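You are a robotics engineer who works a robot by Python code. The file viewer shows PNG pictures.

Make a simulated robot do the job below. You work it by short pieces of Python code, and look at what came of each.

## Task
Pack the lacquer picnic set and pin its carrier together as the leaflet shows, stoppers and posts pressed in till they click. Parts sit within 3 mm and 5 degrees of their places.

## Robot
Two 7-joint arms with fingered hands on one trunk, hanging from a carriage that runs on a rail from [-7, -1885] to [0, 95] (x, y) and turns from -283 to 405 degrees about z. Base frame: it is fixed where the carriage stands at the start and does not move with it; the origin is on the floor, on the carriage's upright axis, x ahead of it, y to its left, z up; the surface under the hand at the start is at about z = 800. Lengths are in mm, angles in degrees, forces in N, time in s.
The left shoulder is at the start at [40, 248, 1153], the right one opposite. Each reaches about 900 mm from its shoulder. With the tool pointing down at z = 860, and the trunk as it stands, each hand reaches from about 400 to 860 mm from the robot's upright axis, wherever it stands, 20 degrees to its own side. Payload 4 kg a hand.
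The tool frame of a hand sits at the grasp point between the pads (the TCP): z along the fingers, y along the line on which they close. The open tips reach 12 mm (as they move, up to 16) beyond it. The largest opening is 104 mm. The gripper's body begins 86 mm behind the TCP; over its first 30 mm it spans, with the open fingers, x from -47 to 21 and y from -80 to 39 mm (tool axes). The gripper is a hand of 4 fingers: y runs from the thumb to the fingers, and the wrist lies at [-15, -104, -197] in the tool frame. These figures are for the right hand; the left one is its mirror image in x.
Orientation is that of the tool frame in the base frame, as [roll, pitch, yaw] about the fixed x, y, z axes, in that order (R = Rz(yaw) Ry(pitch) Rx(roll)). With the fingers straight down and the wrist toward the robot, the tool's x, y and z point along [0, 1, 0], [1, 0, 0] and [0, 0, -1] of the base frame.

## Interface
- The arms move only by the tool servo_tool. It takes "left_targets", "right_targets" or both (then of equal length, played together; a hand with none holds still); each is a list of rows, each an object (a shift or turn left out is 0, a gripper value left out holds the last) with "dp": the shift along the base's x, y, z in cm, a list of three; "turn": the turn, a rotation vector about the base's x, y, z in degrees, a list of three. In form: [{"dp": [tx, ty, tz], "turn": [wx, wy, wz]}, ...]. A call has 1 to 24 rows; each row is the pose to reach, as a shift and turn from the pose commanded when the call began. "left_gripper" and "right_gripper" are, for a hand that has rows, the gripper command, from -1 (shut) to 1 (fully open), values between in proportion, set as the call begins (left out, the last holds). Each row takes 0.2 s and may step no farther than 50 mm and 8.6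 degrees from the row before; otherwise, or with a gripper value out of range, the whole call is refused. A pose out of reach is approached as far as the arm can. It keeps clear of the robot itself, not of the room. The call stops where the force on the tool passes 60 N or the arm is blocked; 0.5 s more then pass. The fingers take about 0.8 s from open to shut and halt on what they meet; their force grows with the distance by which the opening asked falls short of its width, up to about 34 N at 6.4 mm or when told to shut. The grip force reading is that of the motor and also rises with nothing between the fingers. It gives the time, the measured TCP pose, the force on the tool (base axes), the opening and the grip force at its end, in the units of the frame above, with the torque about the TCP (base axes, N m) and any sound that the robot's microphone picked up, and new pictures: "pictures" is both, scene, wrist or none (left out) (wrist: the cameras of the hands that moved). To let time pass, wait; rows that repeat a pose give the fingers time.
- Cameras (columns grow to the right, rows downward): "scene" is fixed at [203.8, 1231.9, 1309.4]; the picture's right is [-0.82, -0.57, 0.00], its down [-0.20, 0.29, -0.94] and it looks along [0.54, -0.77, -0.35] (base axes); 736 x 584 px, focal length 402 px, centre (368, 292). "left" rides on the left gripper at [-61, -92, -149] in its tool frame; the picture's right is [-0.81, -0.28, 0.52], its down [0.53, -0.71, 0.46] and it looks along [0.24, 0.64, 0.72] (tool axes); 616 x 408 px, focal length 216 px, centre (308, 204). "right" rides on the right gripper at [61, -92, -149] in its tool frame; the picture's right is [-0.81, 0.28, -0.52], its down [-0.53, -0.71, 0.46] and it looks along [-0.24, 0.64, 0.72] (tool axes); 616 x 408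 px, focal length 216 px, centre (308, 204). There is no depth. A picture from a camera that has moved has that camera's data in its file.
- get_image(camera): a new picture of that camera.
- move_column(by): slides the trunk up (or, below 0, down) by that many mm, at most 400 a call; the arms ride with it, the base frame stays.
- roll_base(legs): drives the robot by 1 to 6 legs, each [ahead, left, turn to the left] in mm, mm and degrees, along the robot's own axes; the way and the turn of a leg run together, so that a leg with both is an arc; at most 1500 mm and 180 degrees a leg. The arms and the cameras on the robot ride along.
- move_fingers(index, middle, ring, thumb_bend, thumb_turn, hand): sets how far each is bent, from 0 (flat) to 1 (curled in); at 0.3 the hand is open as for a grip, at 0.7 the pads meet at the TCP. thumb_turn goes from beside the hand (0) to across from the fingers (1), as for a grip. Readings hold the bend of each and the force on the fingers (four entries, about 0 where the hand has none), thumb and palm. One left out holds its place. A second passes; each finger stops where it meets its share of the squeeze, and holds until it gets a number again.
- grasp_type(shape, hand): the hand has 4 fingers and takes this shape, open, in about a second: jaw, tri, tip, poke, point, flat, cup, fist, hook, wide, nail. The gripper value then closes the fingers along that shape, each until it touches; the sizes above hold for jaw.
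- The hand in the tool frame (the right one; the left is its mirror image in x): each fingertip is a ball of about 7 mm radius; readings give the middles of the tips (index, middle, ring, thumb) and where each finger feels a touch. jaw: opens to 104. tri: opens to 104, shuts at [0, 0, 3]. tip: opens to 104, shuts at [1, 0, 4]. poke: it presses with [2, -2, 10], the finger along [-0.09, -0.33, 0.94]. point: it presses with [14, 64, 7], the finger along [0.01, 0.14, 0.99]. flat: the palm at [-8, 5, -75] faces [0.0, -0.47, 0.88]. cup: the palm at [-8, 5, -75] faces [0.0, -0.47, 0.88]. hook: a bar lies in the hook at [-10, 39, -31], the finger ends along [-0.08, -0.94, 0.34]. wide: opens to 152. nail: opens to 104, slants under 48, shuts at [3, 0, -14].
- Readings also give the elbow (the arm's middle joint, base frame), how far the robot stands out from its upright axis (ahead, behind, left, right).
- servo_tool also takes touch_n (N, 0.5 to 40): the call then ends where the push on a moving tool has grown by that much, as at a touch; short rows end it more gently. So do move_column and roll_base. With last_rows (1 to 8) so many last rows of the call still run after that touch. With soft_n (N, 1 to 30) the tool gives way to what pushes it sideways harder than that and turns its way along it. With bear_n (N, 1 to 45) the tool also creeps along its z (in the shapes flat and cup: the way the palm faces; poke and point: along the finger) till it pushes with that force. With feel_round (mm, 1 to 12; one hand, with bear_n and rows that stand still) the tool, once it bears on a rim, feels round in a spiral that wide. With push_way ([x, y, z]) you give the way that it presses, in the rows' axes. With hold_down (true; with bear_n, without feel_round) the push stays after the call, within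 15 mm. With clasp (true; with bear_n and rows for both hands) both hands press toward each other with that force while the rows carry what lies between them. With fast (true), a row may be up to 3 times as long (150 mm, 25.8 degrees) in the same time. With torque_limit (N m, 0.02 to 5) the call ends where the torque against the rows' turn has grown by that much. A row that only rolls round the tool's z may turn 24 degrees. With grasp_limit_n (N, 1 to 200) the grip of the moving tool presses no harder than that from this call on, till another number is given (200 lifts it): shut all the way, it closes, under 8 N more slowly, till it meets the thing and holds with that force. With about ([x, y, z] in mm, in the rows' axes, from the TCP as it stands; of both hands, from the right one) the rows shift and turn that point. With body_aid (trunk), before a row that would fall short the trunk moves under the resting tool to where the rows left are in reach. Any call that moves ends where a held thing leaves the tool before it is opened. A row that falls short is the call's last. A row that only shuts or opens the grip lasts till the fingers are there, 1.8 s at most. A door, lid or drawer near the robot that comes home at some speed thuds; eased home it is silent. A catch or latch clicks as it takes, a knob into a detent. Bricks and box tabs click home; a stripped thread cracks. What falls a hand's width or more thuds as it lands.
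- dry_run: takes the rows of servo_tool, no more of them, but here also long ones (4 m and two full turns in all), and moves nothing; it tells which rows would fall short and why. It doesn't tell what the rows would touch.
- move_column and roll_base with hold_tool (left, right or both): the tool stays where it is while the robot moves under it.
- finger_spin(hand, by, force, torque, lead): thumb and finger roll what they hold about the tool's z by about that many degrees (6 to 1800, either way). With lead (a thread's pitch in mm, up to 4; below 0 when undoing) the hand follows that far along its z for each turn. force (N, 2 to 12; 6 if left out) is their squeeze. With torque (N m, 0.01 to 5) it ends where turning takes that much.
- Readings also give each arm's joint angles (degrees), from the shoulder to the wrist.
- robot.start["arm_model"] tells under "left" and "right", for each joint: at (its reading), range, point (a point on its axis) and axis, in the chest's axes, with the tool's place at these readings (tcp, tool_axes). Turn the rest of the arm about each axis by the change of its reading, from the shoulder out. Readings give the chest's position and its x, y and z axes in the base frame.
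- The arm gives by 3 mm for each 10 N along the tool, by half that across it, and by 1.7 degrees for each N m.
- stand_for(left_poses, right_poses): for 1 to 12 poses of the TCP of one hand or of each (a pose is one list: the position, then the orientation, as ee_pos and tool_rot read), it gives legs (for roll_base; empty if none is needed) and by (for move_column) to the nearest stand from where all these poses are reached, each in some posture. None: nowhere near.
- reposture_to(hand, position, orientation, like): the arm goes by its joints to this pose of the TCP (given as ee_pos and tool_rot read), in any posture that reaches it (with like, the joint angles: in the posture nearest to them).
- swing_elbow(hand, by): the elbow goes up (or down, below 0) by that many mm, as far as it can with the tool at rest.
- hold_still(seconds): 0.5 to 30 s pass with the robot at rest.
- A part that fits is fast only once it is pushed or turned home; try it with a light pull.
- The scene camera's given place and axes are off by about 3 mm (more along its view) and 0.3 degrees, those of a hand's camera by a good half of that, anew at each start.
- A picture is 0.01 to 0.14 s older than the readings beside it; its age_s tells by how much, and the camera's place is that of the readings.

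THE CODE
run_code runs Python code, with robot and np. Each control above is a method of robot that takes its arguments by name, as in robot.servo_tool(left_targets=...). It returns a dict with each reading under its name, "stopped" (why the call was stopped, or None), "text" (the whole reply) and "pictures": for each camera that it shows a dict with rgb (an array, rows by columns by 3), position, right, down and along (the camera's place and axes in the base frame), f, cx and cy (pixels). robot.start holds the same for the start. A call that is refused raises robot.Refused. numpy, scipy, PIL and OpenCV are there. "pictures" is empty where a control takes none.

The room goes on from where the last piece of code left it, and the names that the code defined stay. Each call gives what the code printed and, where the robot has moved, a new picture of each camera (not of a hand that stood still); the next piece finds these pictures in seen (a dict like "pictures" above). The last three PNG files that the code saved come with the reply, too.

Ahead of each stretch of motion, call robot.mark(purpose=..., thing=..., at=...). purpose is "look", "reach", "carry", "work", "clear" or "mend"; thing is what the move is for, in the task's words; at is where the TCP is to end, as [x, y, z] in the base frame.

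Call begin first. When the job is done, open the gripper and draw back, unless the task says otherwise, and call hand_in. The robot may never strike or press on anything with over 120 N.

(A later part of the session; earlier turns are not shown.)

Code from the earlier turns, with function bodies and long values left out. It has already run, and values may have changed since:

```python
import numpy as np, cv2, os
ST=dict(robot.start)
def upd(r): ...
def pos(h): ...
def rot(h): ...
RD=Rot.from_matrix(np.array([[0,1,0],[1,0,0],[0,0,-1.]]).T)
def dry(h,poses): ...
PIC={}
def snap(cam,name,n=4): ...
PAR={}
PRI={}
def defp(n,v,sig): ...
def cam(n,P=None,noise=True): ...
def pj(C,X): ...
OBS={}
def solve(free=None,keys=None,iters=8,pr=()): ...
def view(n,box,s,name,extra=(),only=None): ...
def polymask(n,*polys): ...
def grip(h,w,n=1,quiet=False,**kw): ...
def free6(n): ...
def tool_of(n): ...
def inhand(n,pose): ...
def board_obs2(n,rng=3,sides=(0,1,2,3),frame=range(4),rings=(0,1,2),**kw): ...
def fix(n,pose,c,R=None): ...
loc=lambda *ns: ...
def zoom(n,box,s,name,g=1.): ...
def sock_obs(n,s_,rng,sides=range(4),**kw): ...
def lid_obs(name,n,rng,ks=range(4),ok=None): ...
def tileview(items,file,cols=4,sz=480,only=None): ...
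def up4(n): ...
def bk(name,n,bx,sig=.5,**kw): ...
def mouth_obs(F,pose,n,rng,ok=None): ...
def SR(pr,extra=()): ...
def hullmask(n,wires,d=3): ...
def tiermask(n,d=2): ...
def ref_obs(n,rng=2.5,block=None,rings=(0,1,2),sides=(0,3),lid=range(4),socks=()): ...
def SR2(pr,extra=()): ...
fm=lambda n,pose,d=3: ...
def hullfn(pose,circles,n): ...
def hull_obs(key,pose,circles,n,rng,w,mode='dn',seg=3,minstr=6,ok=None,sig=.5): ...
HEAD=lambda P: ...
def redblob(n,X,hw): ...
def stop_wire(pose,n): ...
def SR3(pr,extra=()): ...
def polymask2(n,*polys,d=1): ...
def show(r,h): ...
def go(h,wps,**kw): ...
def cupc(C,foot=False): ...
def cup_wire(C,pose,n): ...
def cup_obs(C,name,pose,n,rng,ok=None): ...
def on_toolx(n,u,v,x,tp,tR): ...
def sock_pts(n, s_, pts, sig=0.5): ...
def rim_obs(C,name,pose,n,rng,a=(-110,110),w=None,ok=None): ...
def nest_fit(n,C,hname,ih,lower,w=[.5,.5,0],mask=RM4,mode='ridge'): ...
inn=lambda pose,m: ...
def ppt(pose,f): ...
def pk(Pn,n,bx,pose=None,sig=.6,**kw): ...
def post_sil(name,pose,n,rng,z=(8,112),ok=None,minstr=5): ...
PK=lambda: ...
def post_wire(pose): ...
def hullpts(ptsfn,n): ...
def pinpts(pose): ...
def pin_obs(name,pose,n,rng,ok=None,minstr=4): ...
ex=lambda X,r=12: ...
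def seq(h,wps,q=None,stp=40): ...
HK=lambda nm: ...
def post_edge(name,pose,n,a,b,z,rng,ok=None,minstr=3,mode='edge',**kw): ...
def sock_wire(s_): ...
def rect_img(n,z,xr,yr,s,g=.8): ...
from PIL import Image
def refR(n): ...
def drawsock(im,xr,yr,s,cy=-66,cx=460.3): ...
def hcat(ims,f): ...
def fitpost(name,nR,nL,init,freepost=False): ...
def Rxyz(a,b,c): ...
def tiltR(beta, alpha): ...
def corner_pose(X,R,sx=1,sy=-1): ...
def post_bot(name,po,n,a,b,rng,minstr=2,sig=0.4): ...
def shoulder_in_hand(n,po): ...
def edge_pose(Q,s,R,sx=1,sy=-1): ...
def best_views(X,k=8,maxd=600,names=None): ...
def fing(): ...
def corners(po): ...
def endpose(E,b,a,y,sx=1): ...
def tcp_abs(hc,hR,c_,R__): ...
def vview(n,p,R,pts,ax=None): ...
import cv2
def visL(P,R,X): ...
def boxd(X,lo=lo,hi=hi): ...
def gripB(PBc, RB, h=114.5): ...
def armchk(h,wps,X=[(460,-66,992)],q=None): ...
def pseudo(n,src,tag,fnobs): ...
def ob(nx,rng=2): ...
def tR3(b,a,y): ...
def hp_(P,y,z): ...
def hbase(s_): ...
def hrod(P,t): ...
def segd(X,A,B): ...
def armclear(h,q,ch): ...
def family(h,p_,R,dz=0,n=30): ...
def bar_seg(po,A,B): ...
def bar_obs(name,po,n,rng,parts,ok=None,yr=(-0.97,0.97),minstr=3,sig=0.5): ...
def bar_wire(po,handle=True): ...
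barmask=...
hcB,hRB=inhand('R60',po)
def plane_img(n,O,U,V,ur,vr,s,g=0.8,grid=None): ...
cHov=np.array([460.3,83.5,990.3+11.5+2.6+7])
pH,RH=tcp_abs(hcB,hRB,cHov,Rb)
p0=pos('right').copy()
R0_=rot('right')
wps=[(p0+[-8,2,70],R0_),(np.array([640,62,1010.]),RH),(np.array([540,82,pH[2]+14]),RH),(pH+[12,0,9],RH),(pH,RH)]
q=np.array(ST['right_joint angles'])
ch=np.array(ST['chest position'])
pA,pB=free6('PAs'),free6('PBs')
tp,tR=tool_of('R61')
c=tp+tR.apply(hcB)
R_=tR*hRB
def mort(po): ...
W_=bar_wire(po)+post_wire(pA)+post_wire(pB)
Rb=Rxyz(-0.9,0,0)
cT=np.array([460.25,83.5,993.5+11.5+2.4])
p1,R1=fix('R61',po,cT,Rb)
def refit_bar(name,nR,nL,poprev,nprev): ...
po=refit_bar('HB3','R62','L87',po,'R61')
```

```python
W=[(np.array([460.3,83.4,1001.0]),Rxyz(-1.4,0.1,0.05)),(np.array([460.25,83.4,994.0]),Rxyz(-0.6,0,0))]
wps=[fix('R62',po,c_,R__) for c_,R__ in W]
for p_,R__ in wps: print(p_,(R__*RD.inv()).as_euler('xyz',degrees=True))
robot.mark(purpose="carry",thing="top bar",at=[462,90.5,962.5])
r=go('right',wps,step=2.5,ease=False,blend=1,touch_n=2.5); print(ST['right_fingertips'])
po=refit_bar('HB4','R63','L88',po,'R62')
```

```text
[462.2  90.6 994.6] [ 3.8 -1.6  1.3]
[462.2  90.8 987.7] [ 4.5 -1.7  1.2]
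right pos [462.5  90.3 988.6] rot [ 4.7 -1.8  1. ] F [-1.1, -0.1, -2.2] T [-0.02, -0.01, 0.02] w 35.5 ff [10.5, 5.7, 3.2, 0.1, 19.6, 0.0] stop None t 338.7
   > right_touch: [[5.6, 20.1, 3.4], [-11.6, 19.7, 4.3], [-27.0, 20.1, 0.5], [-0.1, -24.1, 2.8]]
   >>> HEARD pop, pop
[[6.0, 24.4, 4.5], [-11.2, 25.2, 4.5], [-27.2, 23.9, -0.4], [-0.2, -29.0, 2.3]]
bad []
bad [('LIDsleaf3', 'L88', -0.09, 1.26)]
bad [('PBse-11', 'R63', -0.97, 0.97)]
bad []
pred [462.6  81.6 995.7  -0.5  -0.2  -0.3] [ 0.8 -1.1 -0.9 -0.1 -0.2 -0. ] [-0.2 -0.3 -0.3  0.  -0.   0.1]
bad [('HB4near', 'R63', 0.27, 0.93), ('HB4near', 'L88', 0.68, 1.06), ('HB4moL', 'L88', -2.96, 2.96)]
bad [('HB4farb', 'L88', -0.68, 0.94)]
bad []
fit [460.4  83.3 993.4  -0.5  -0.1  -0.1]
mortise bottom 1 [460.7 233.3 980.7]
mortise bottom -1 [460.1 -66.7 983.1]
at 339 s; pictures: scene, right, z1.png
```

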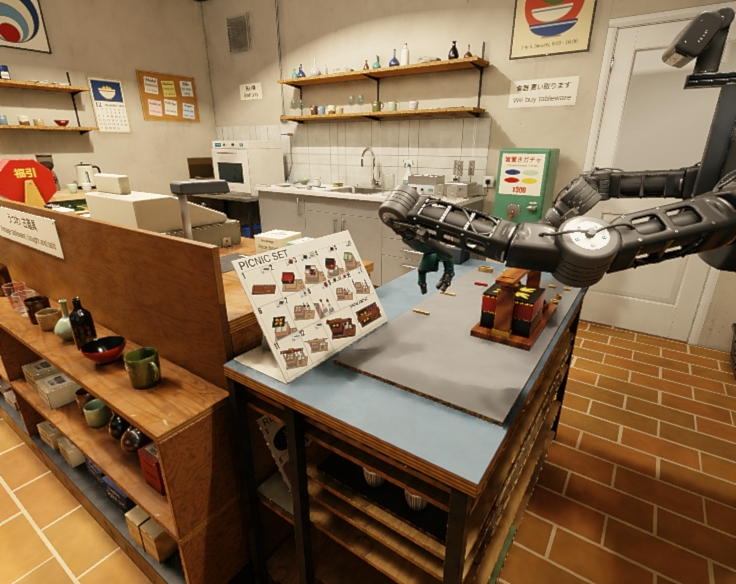

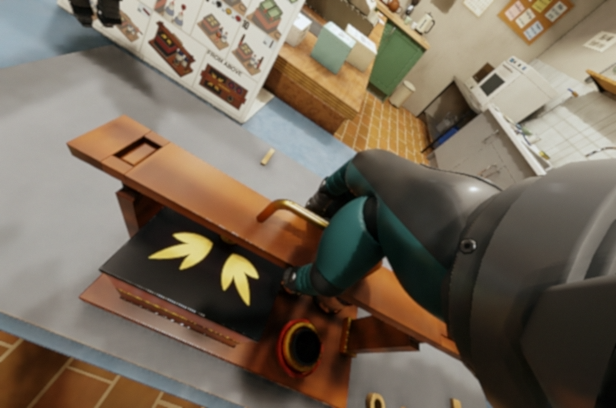

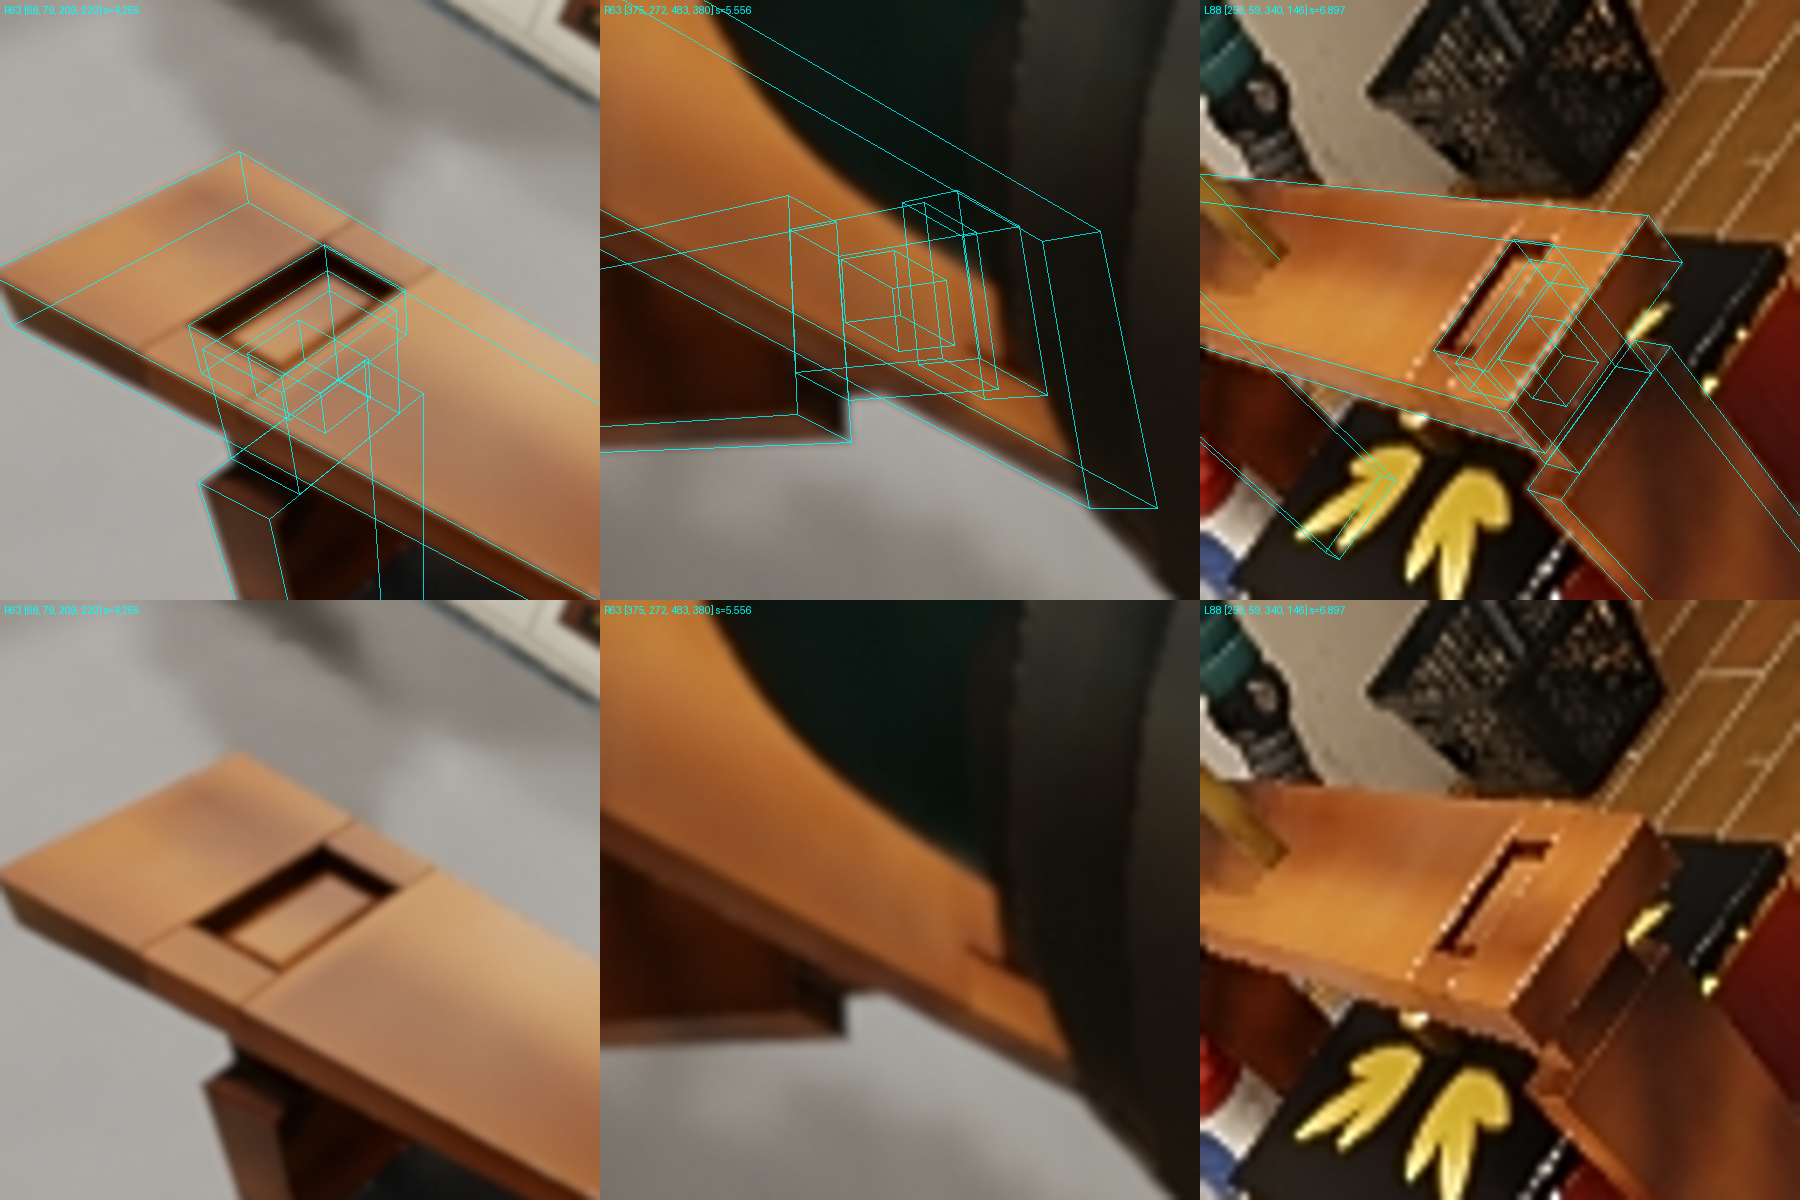

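```python
print(ST['text'])
from PIL import ImageChops
def crop(n,box,s,g=0.7):
    a=np.asarray(PIC[n]['rgb'],float); im=Image.fromarray((255*(np.clip(a,0,255)/255)**g).astype('uint8')).crop(box)
    return im.resize((im.width*s,im.height*s),Image.BICUBIC)
box=(290,105,360,185)
hcat([crop(n,box,8) for n in ('L85','L87','L88')],'z1.png')
d=lambda a,b,box,s:Image.fromarray(np.clip(128+3*(np.asarray(crop(a,box,s),float)-np.asarray(crop(b,box,s),float)),0,255).astype('uint8'))
box2=(220,85,290,150)
hcat([d('L88','L87',box,8),d('L87','L85',box,8),d('L88','L85',box2,8)],'z2.png')
```

```text
clock: 338.7
left_ee_pos: [589.9, 400.6, 988.4]
left_tool_rot: [180.0, -4.9, -24.0]
left_force: [0.5, -0.5, 1.3]
left_wrist_torque: [-0.02, -0.01, -0.01]
left_gripper_width: 36.4
left_grip_force: 0.0
left_shape: tri
left_bend: [0.56, 0.56, 0.95, 0.56, 1.0]
left_finger forces: [0.0, 0.1, 0.0, 0.0, 0.0, 0.1]
left_fingertips: [[-8.9, 25.0, 4.4], [8.6, 24.9, 4.3], [24.3, -7.2, -55.1], [0.4, -26.3, 3.1]]
left_joint angles: [66.4, 41.2, -39.7, 49.0, 91.2, -112.5, -108.1]
left_elbow: [286.6, 446.2, 1129.7]
right_ee_pos: [462.5, 90.3, 988.6]
right_tool_rot: [178.2, -4.7, 91.1]
right_force: [-1.1, -0.1, -2.2]
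right_wrist_torque: [-0.02, -0.01, 0.02]
right_gripper_width: 35.5
right_grip_force: 19.6
right_shape: jaw
right_bend: [0.57, 0.57, 0.57, 0.55, 1.0]
right_finger forces: [10.5, 5.7, 3.2, 0.1, 19.6, 0.0]
right_fingertips: [[6.0, 24.4, 4.5], [-11.2, 25.2, 4.5], [-27.2, 23.9, -0.4], [-0.2, -29.0, 2.3]]
right_touch: [[5.6, 20.1, 3.4], [-11.6, 19.7, 4.3], [-27.0, 20.1, 0.5], [-0.1, -24.1, 2.8]]
right_joint angles: [84.8, 13.7, -90.5, 110.0, 45.6, -89.6, 96.9]
right_elbow: [363.6, -296.5, 1181.7]
right joints allow a turn about the tool's z of: [90.0, -240.0]
trunk travel left (down, up): [-334.0, 429.0]
robot x, y, heading: [2.9, -0.3, -0.0]
stands out: [677.0, 94.0, 554.0, 350.0]
chest position: [0.2, 0.4, 1212.4]
chest axes: [[1.0, 0.0, -0.0001], [0.0, 1.0, 0.0], [0.0001, 0.0, 1.0]]
heard: pop, pop
at 339 s; pictures: z1.png, z2.png
```

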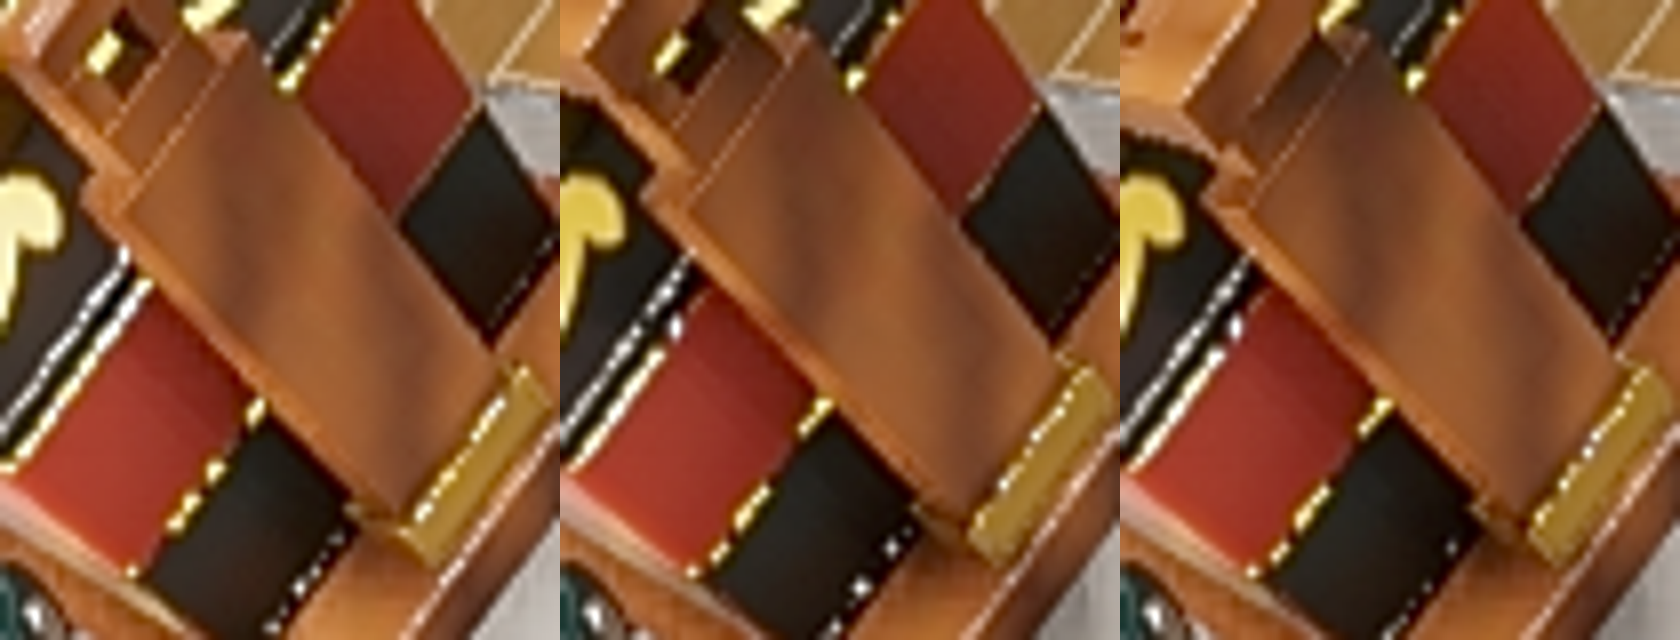

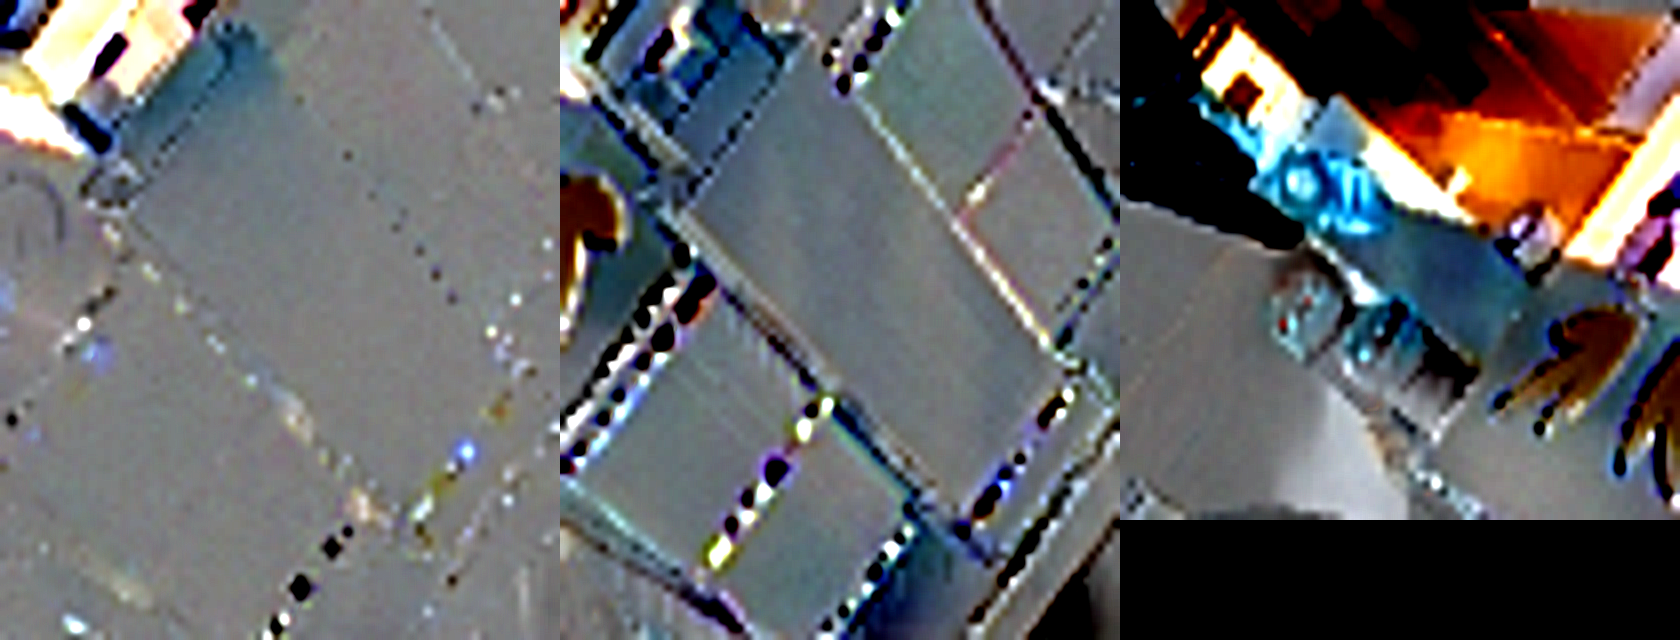

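```python
r=upd(robot.hold_still(seconds=2)); print(r['right_mean force'],r['left_mean force'],r.get('heard'),r['right_ee_pos'],r['right_tool_rot'],r['right_wrist_torque'])
snap('left','L89',n=8); PAR['n_L89']=PAR['n_L88'].copy(); PRI['n_L89']=PRI['n_L88']
def flow(a,b,mask):
    A=np.asarray(PIC[a]['rgb'],float); B=np.asarray(PIC[b]['rgb'],float)
    A=cv2.GaussianBlur(A,(0,0),0.9); B=cv2.GaussianBlur(B,(0,0),0.9)
    M=(A+B)/2; gx=cv2.Sobel(M,cv2.CV_64F,1,0)/8; gy=cv2.Sobel(M,cv2.CV_64F,0,1)/8
    m=mask>0; G=np.c_[gx[m].ravel(),gy[m].ravel(),-M[m].ravel()]; d=(A-B)[m].ravel()
    x=np.linalg.lstsq(G,d,rcond=None)[0]; res=d-G@x
    return x[:2].round(3),np.sqrt(np.diag(np.linalg.inv(G.T@G))[:2]*res.var()*6).round(3)
def linemask(n,A,B,w=5):
    m=np.zeros((408,616),np.uint8); uv=pj(cam(n),np.array([A,B],float)); cv2.line(m,tuple(int(round(v)) for v in uv[0]),tuple(int(round(v)) for v in uv[1]),1,w); return m
def edgeshift(a,b,A,B,w=5):
    n=a; m=linemask(n,A,B,w)>0; uv=pj(cam(n),np.array([A,B],float)); t=uv[1]-uv[0]; t/=np.linalg.norm(t); nn=np.array([-t[1],t[0]])
    A_=cv2.GaussianBlur(np.asarray(PIC[a]['rgb'],float),(0,0),0.9); B_=cv2.GaussianBlur(np.asarray(PIC[b]['rgb'],float),(0,0),0.9)
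    M=(A_+B_)/2; g=(cv2.Sobel(M,cv2.CV_64F,1,0)*nn[0]+cv2.Sobel(M,cv2.CV_64F,0,1)*nn[1])/8
    G=np.c_[g[m].ravel(),-M[m].ravel()]; d=(A_-B_)[m].ravel(); x=np.linalg.lstsq(G,d,rcond=None)[0]
    X=(np.array(A,float)+B)/2; sens=[(pj(cam(n),np.array([X+e]))[0]-pj(cam(n),np.array([X]))[0])@nn for e in np.eye(3)]
    return round(x[0],3),np.round(sens,2)
E={'far top':([480,226.5,900],[480,226.5,930]),'far low':([480,226.5,855],[480,226.5,880]),'near top':([440.5,239.5,905],[440.5,239.5,935]),'near low':([440.5,239.5,862],[440.5,239.5,885]),'tier near':([396,214,845],[396,214,880]),'tier far':([525,214,850],[525,214,925]),'board end':([390,247,833],[530,247,833])}
for a,b in (('L86','L87'),('L87','L88'),('L88','L89')):
    print(a,b); 
    for k,(A,B) in E.items(): print('  ',k,edgeshift(a,b,A,B))
```

```text
[-0.07, -0.14, -1.75] [0.06, 0.07, -0.02] None [462.6, 90.2, 988.7] [178.2, -4.9, 91.1] [0.01, 0.0, 0.01]
L86 L87
   far top (np.float64(-0.042), array([-0.6,  0.2,  0. ]))
   far low (np.float64(-0.027), array([-0.6,  0.1,  0. ]))
   near top (np.float64(0.055), array([-0.6,  0.3, -0. ]))
   near low (np.float64(-0.034), array([-0.6,  0.2,  0. ]))
   tier near (np.float64(-0.026), array([-0.5,  0.3, -0. ]))
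   tier far (np.float64(-0.056), array([-0.6,  0.1,  0. ]))
   board end (np.float64(-0.074), array([-0. , -0.4,  0.4]))
L87 L88
   far top (np.float64(-0.117), array([-0.6,  0.2,  0. ]))
   far low (np.float64(-0.125), array([-0.6,  0.1,  0. ]))
   near top (np.float64(-0.015), array([-0.6,  0.3, -0. ]))
   near low (np.float64(-0.018), array([-0.6,  0.2,  0. ]))
   tier near (np.float64(-0.022), array([-0.5,  0.3,  0. ]))
   tier far (np.float64(-0.045), array([-0.6,  0.1,  0. ]))
   board end (np.float64(0.026), array([ 0. , -0.4,  0.4]))
L88 L89
   far top (np.float64(-0.652), array([-0.6,  0.2,  0. ]))
   far low (np.float64(-0.317), array([-0.6,  0.1, -0. ]))
   near top (np.float64(-0.722), array([-0.6,  0.3, -0. ]))
   near low (np.float64(-0.329), array([-0.6,  0.2, -0. ]))
   tier near (np.float64(-0.021), array([-0.5,  0.3,  0. ]))
   tier far (np.float64(0.033), array([-0.6,  0.1,  0. ]))
   board end (np.float64(-0.049), array([-0. , -0.4,  0.4]))
at 341 s; pictures: scene
```

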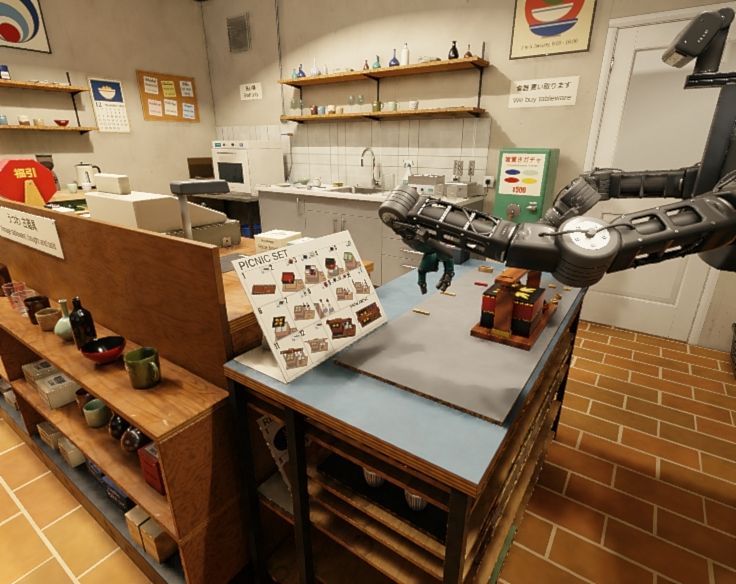

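```python
print(ST['right_fingertips'],ST['right_finger forces'])
poprev=po
po=refit_bar('HB5','R64','L90',po,'R63')
print(inhand('R63',poprev)[0],inhand('R63',poprev)[1].as_euler('xyz',degrees=True)); print(inhand('R64',po)[0],inhand('R64',po)[1].as_euler('xyz',degrees=True))
hcat([d('R64','R63',(40,100,480,408),3)],'z2.png') if callable(d) else None
hcat([d('L90','L88',(200,50,380,200),7)],'z3.png')
```

```text
[[4.1, 25.6, 4.7], [-11.2, 25.2, 4.5], [-28.6, 24.0, 0.1], [-0.2, -29.0, 2.3]] [10.5, 5.8, 2.8, 0.1, 18.9, 0.0]
bad [('PBse-11', 'R64', -2.46, 2.47)]
bad [('LIDsleaf3', 'L90', -0.09, 1.25), ('Bside0', 'L90', 0.37, 0.81), ('sk1_1', 'L90', -0.79, 0.83), ('PBse1-1', 'L90', 0.82, 0.89)]
bad []
bad [('sk1_1', 'L90', -0.81, 0.83), ('PBse1-1', 'L90', 0.82, 0.88)]
pred [459.9  83.8 992.8  -0.3   0.   -0.1] [ 0.2 -0.5 -1.7 -0.1 -0.2  0. ] [-0.5 -0.1 -0.2  0.   0.   0. ]
bad [('HB5near', 'R64', 1.28, 2.77), ('HB5endbL', 'L90', 0.68, 1.38)]
bad [('HB5endbL', 'L90', 0.18, 1.08), ('HB5moL', 'L90', -1.37, 1.37)]
bad []
fit [460.3  82.8 993.9  -0.2   0.2  -0.9]
mortise bottom 1 [462.5 232.7 981.8]
mortise bottom -1 [458.  -67.2 983. ]
[-5.3 -2.8 -6.3] [174.9  -1.9  91.2]
[-6.2 -2.4 -7.5] [174.9  -2.   92. ]
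at 341 s; pictures: z1.png, z2.png, z3.png
```

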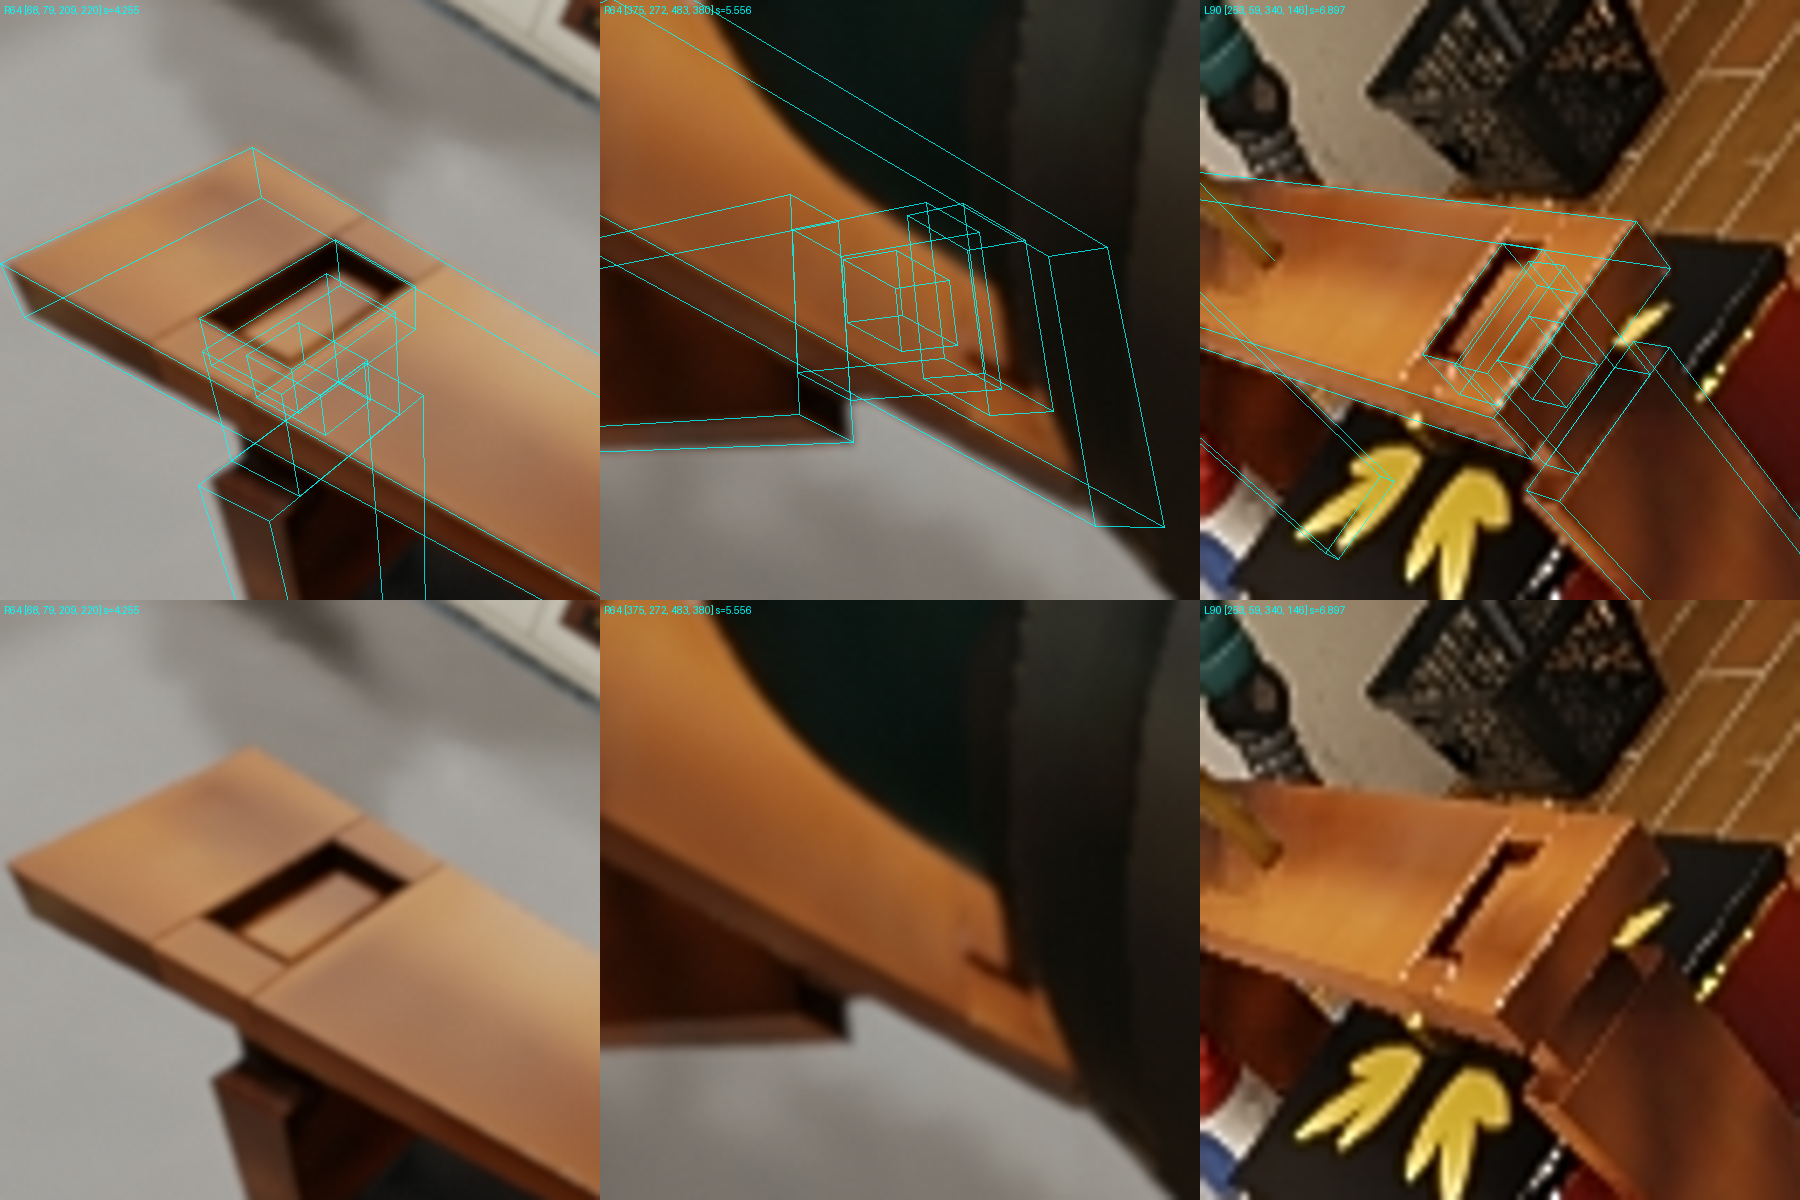

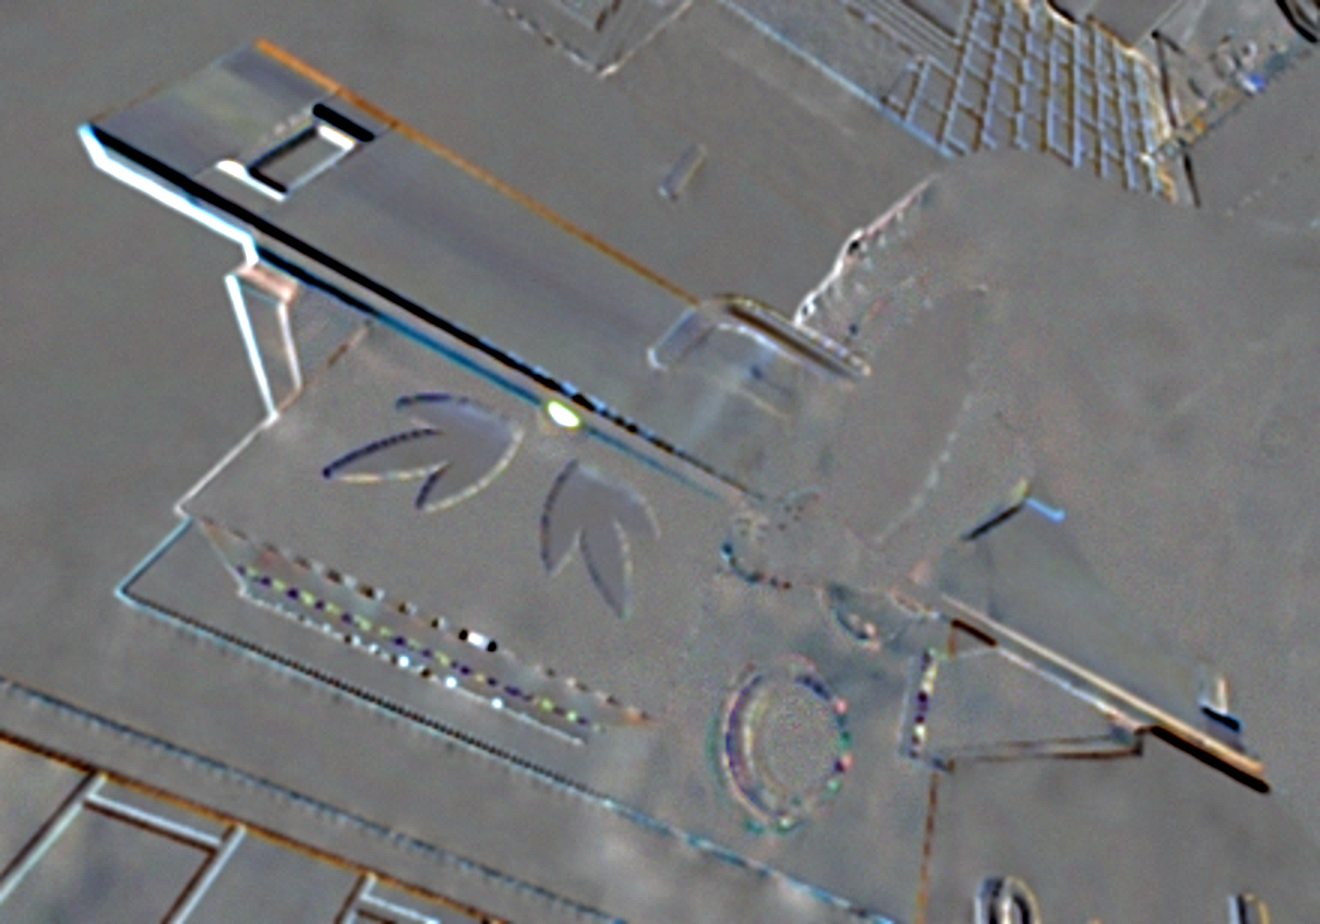

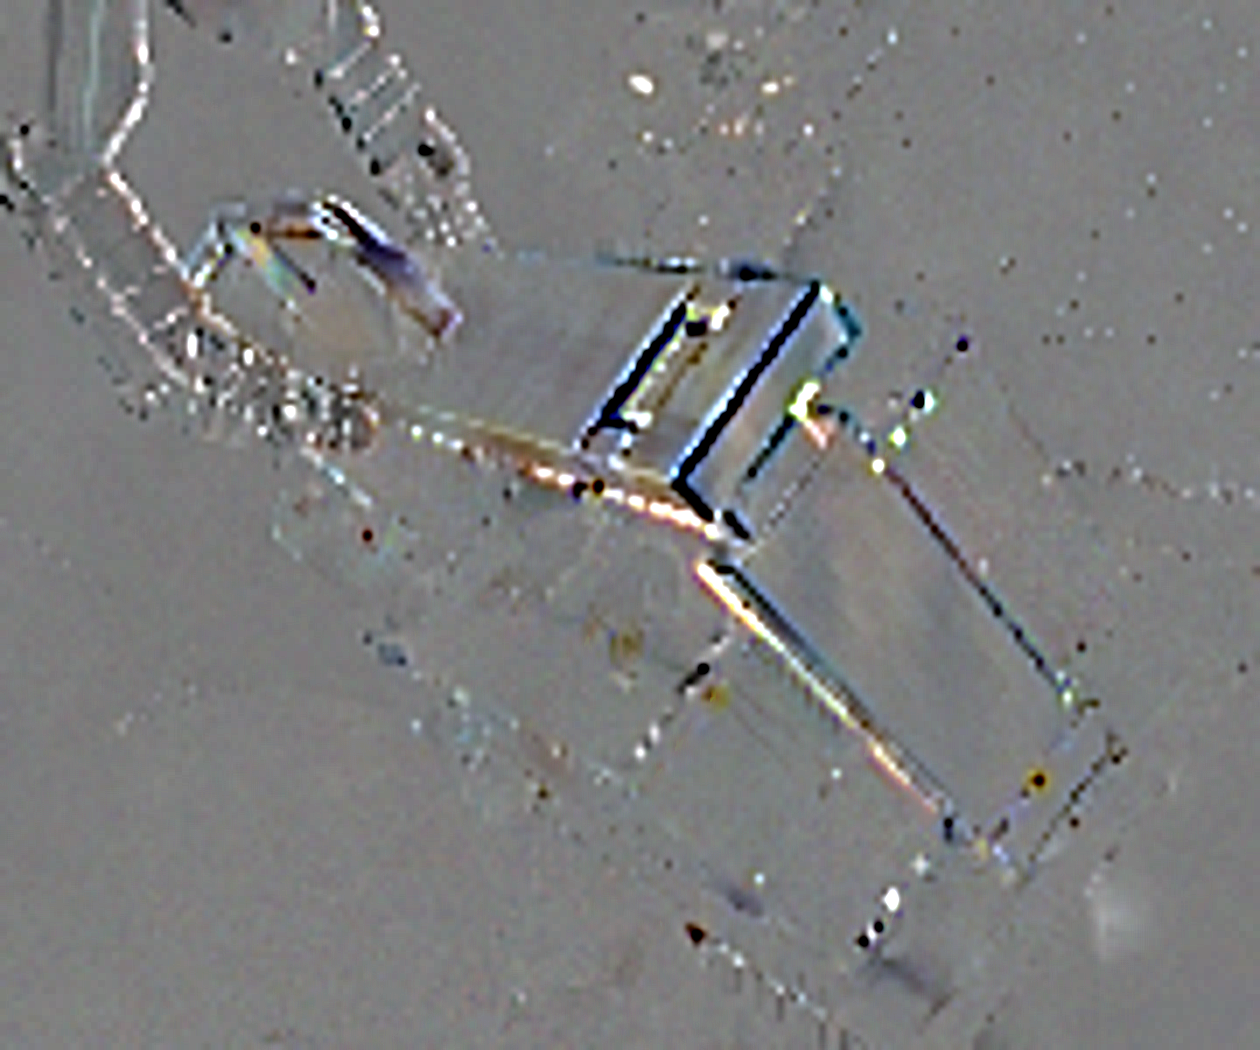

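```python
import inspect
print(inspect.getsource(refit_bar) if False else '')
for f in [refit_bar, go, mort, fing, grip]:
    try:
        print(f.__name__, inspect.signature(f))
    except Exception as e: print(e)
print(po, pos('right'), pos('left'))
print(ST.keys() if hasattr(ST,'keys') else ST)
print(pA,pB)
```

```text
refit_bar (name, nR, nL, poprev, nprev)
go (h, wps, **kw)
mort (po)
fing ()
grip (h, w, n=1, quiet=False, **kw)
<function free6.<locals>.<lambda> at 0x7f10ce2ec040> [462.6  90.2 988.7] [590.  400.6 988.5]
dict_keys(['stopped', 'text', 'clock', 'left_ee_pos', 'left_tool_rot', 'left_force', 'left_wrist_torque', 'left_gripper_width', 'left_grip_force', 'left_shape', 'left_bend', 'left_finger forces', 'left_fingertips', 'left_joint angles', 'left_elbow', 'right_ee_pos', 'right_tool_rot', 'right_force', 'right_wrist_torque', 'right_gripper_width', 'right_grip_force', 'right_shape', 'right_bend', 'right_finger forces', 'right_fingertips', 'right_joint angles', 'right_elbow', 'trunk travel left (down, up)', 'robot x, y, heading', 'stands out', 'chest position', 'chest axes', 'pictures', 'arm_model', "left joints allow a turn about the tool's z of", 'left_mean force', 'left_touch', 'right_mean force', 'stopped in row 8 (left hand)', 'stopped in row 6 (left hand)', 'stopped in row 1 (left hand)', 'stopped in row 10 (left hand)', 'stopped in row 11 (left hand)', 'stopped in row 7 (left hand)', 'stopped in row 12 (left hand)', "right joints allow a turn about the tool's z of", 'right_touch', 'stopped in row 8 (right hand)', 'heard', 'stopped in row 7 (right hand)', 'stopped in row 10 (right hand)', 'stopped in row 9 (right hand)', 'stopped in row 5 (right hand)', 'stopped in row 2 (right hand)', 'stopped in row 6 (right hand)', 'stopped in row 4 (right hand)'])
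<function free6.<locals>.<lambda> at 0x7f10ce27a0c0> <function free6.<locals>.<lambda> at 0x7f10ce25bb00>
at 341 s; pictures: none, as the robot has not moved
```

```python
import dis
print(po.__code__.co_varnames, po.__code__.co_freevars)
print([k for k in PAR if 'HB5' in k])
print({k:np.round(PAR[k],2) for k in PAR if 'HB5' in k})
print(po())
print(mort(po))
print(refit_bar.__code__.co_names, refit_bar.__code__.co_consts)
print(ST['text'])
```

```text
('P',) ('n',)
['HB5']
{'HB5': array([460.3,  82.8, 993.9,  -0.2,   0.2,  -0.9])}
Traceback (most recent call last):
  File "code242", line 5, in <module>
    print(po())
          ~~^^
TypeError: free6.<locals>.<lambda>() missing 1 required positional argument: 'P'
at 341 s; pictures: none, as the robot has not moved
```

```python
print(po(PAR))
print(mort(po))
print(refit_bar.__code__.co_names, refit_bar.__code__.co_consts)
print(ST['text'])
print(pA(PAR),pB(PAR))
```

```text
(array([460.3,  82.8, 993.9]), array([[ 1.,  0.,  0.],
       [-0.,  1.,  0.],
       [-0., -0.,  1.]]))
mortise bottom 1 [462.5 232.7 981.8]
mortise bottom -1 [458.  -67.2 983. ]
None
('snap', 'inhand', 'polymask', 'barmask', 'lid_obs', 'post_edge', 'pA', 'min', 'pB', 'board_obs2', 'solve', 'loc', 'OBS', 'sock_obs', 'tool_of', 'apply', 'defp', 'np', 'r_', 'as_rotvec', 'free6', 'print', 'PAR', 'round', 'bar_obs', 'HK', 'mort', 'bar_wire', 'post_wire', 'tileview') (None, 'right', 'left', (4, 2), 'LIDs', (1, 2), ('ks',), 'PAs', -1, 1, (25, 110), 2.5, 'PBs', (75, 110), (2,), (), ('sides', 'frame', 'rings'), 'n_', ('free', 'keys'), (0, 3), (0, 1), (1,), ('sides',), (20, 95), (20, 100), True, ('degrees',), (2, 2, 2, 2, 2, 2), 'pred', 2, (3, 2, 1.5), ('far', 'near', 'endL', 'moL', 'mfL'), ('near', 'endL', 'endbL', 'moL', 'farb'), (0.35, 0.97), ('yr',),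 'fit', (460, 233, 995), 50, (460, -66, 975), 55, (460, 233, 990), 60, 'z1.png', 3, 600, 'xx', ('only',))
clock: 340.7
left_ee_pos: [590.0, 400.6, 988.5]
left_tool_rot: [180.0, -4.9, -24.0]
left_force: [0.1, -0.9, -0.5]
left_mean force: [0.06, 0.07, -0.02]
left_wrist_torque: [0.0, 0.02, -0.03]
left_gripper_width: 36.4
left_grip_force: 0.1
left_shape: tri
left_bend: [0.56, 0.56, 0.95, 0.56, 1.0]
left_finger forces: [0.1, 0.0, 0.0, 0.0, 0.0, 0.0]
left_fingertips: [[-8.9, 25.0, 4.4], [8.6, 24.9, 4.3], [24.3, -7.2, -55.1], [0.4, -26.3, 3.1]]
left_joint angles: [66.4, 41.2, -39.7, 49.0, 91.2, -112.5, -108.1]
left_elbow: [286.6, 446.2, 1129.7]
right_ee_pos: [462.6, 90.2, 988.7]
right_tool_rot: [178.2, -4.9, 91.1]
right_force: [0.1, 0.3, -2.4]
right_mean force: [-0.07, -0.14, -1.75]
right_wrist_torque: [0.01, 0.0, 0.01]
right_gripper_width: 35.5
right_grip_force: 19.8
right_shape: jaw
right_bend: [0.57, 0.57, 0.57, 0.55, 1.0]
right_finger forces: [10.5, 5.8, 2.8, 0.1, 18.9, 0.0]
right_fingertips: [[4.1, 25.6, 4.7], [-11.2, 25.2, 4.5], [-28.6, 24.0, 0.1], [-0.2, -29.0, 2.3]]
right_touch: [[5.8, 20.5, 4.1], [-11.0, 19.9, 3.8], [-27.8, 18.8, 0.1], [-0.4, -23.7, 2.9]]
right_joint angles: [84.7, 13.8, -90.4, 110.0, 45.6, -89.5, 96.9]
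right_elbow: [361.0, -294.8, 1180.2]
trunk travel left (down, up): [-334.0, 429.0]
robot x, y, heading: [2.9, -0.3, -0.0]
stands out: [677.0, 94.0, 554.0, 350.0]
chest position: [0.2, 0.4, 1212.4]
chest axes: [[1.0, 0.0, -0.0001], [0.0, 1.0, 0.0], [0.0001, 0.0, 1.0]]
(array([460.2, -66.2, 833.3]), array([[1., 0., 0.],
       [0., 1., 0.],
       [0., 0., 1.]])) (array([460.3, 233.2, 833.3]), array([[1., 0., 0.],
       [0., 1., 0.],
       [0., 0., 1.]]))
at 341 s; pictures: none, as the robot has not moved
```

```python
snap('scene','S60'); snap('right','R65'); snap('left','L91')
from PIL import Image
for n in ['R65','L91','S60']:
    pass
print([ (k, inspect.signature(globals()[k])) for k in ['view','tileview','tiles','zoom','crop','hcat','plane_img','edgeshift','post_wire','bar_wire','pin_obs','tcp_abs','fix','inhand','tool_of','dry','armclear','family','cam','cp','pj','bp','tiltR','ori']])
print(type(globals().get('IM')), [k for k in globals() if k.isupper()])
```

```text
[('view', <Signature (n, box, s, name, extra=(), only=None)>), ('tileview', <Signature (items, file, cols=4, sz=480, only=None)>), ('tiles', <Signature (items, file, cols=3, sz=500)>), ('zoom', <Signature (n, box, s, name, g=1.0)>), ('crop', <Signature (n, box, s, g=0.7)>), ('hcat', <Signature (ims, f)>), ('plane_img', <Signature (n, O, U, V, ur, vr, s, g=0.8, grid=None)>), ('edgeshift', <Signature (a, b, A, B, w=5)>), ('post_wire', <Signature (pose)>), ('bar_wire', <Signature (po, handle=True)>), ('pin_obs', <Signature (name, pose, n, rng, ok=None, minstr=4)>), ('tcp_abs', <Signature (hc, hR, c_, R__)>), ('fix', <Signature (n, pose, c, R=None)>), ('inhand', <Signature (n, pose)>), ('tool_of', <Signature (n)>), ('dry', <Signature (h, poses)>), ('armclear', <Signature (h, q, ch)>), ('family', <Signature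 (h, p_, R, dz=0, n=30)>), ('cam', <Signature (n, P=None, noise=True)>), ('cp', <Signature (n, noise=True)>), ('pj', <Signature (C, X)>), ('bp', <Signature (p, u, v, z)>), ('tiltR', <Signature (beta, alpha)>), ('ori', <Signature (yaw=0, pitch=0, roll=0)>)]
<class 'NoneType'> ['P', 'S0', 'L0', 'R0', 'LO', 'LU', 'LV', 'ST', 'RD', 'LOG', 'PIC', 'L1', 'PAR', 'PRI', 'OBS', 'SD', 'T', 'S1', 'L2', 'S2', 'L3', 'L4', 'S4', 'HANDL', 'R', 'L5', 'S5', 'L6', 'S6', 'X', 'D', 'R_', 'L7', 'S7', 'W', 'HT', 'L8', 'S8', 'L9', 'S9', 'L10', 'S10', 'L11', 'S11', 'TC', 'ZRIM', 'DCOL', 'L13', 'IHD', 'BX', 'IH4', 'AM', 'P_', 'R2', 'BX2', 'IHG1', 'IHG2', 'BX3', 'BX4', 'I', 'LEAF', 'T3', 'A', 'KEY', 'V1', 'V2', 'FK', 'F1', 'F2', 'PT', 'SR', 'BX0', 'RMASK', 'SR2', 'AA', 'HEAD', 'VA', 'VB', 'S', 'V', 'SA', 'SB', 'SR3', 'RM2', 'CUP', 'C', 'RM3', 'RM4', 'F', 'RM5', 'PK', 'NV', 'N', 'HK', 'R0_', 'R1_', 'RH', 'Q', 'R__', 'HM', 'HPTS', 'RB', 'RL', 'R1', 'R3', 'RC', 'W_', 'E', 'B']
at 341 s; pictures: none, as the robot has not moved
```

```python
po6=refit_bar('HB6','R66','L92',po,'R64')
print(PAR['HB6'])
```

```text
bad [('PBse-11', 'R66', -2.46, 2.46)]
bad [('LIDsleaf3', 'L92', -0.1, 1.25), ('Bside1', 'L92', 0.06, 0.88), ('sk1_1', 'L92', -0.82, 0.86), ('PBse1-1', 'L92', 0.79, 0.85)]
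bad []
bad [('sk1_1', 'L92', -0.83, 0.87), ('PBse1-1', 'L92', 0.79, 0.85)]
pred [460.3  82.8 993.9  -0.2   0.2  -0.8] [ 0.2 -0.5 -1.7 -0.1 -0.2  0. ] [-0.5 -0.1 -0.2  0.   0.   0. ]
bad [('HB6endbL', 'L92', 0.66, 1.42), ('HB6moL', 'L92', -2.53, 2.54)]
bad [('HB6endbL', 'L92', 0.2, 0.96)]
bad []
fit [460.2  82.8 994.   -0.3   0.2  -0.9]
mortise bottom 1 [462.5 232.7 981.8]
mortise bottom -1 [457.9 -67.2 983.2]
[460.2  82.8 994.   -0.3   0.2  -0.9]
at 341 s; pictures: z1.png
```

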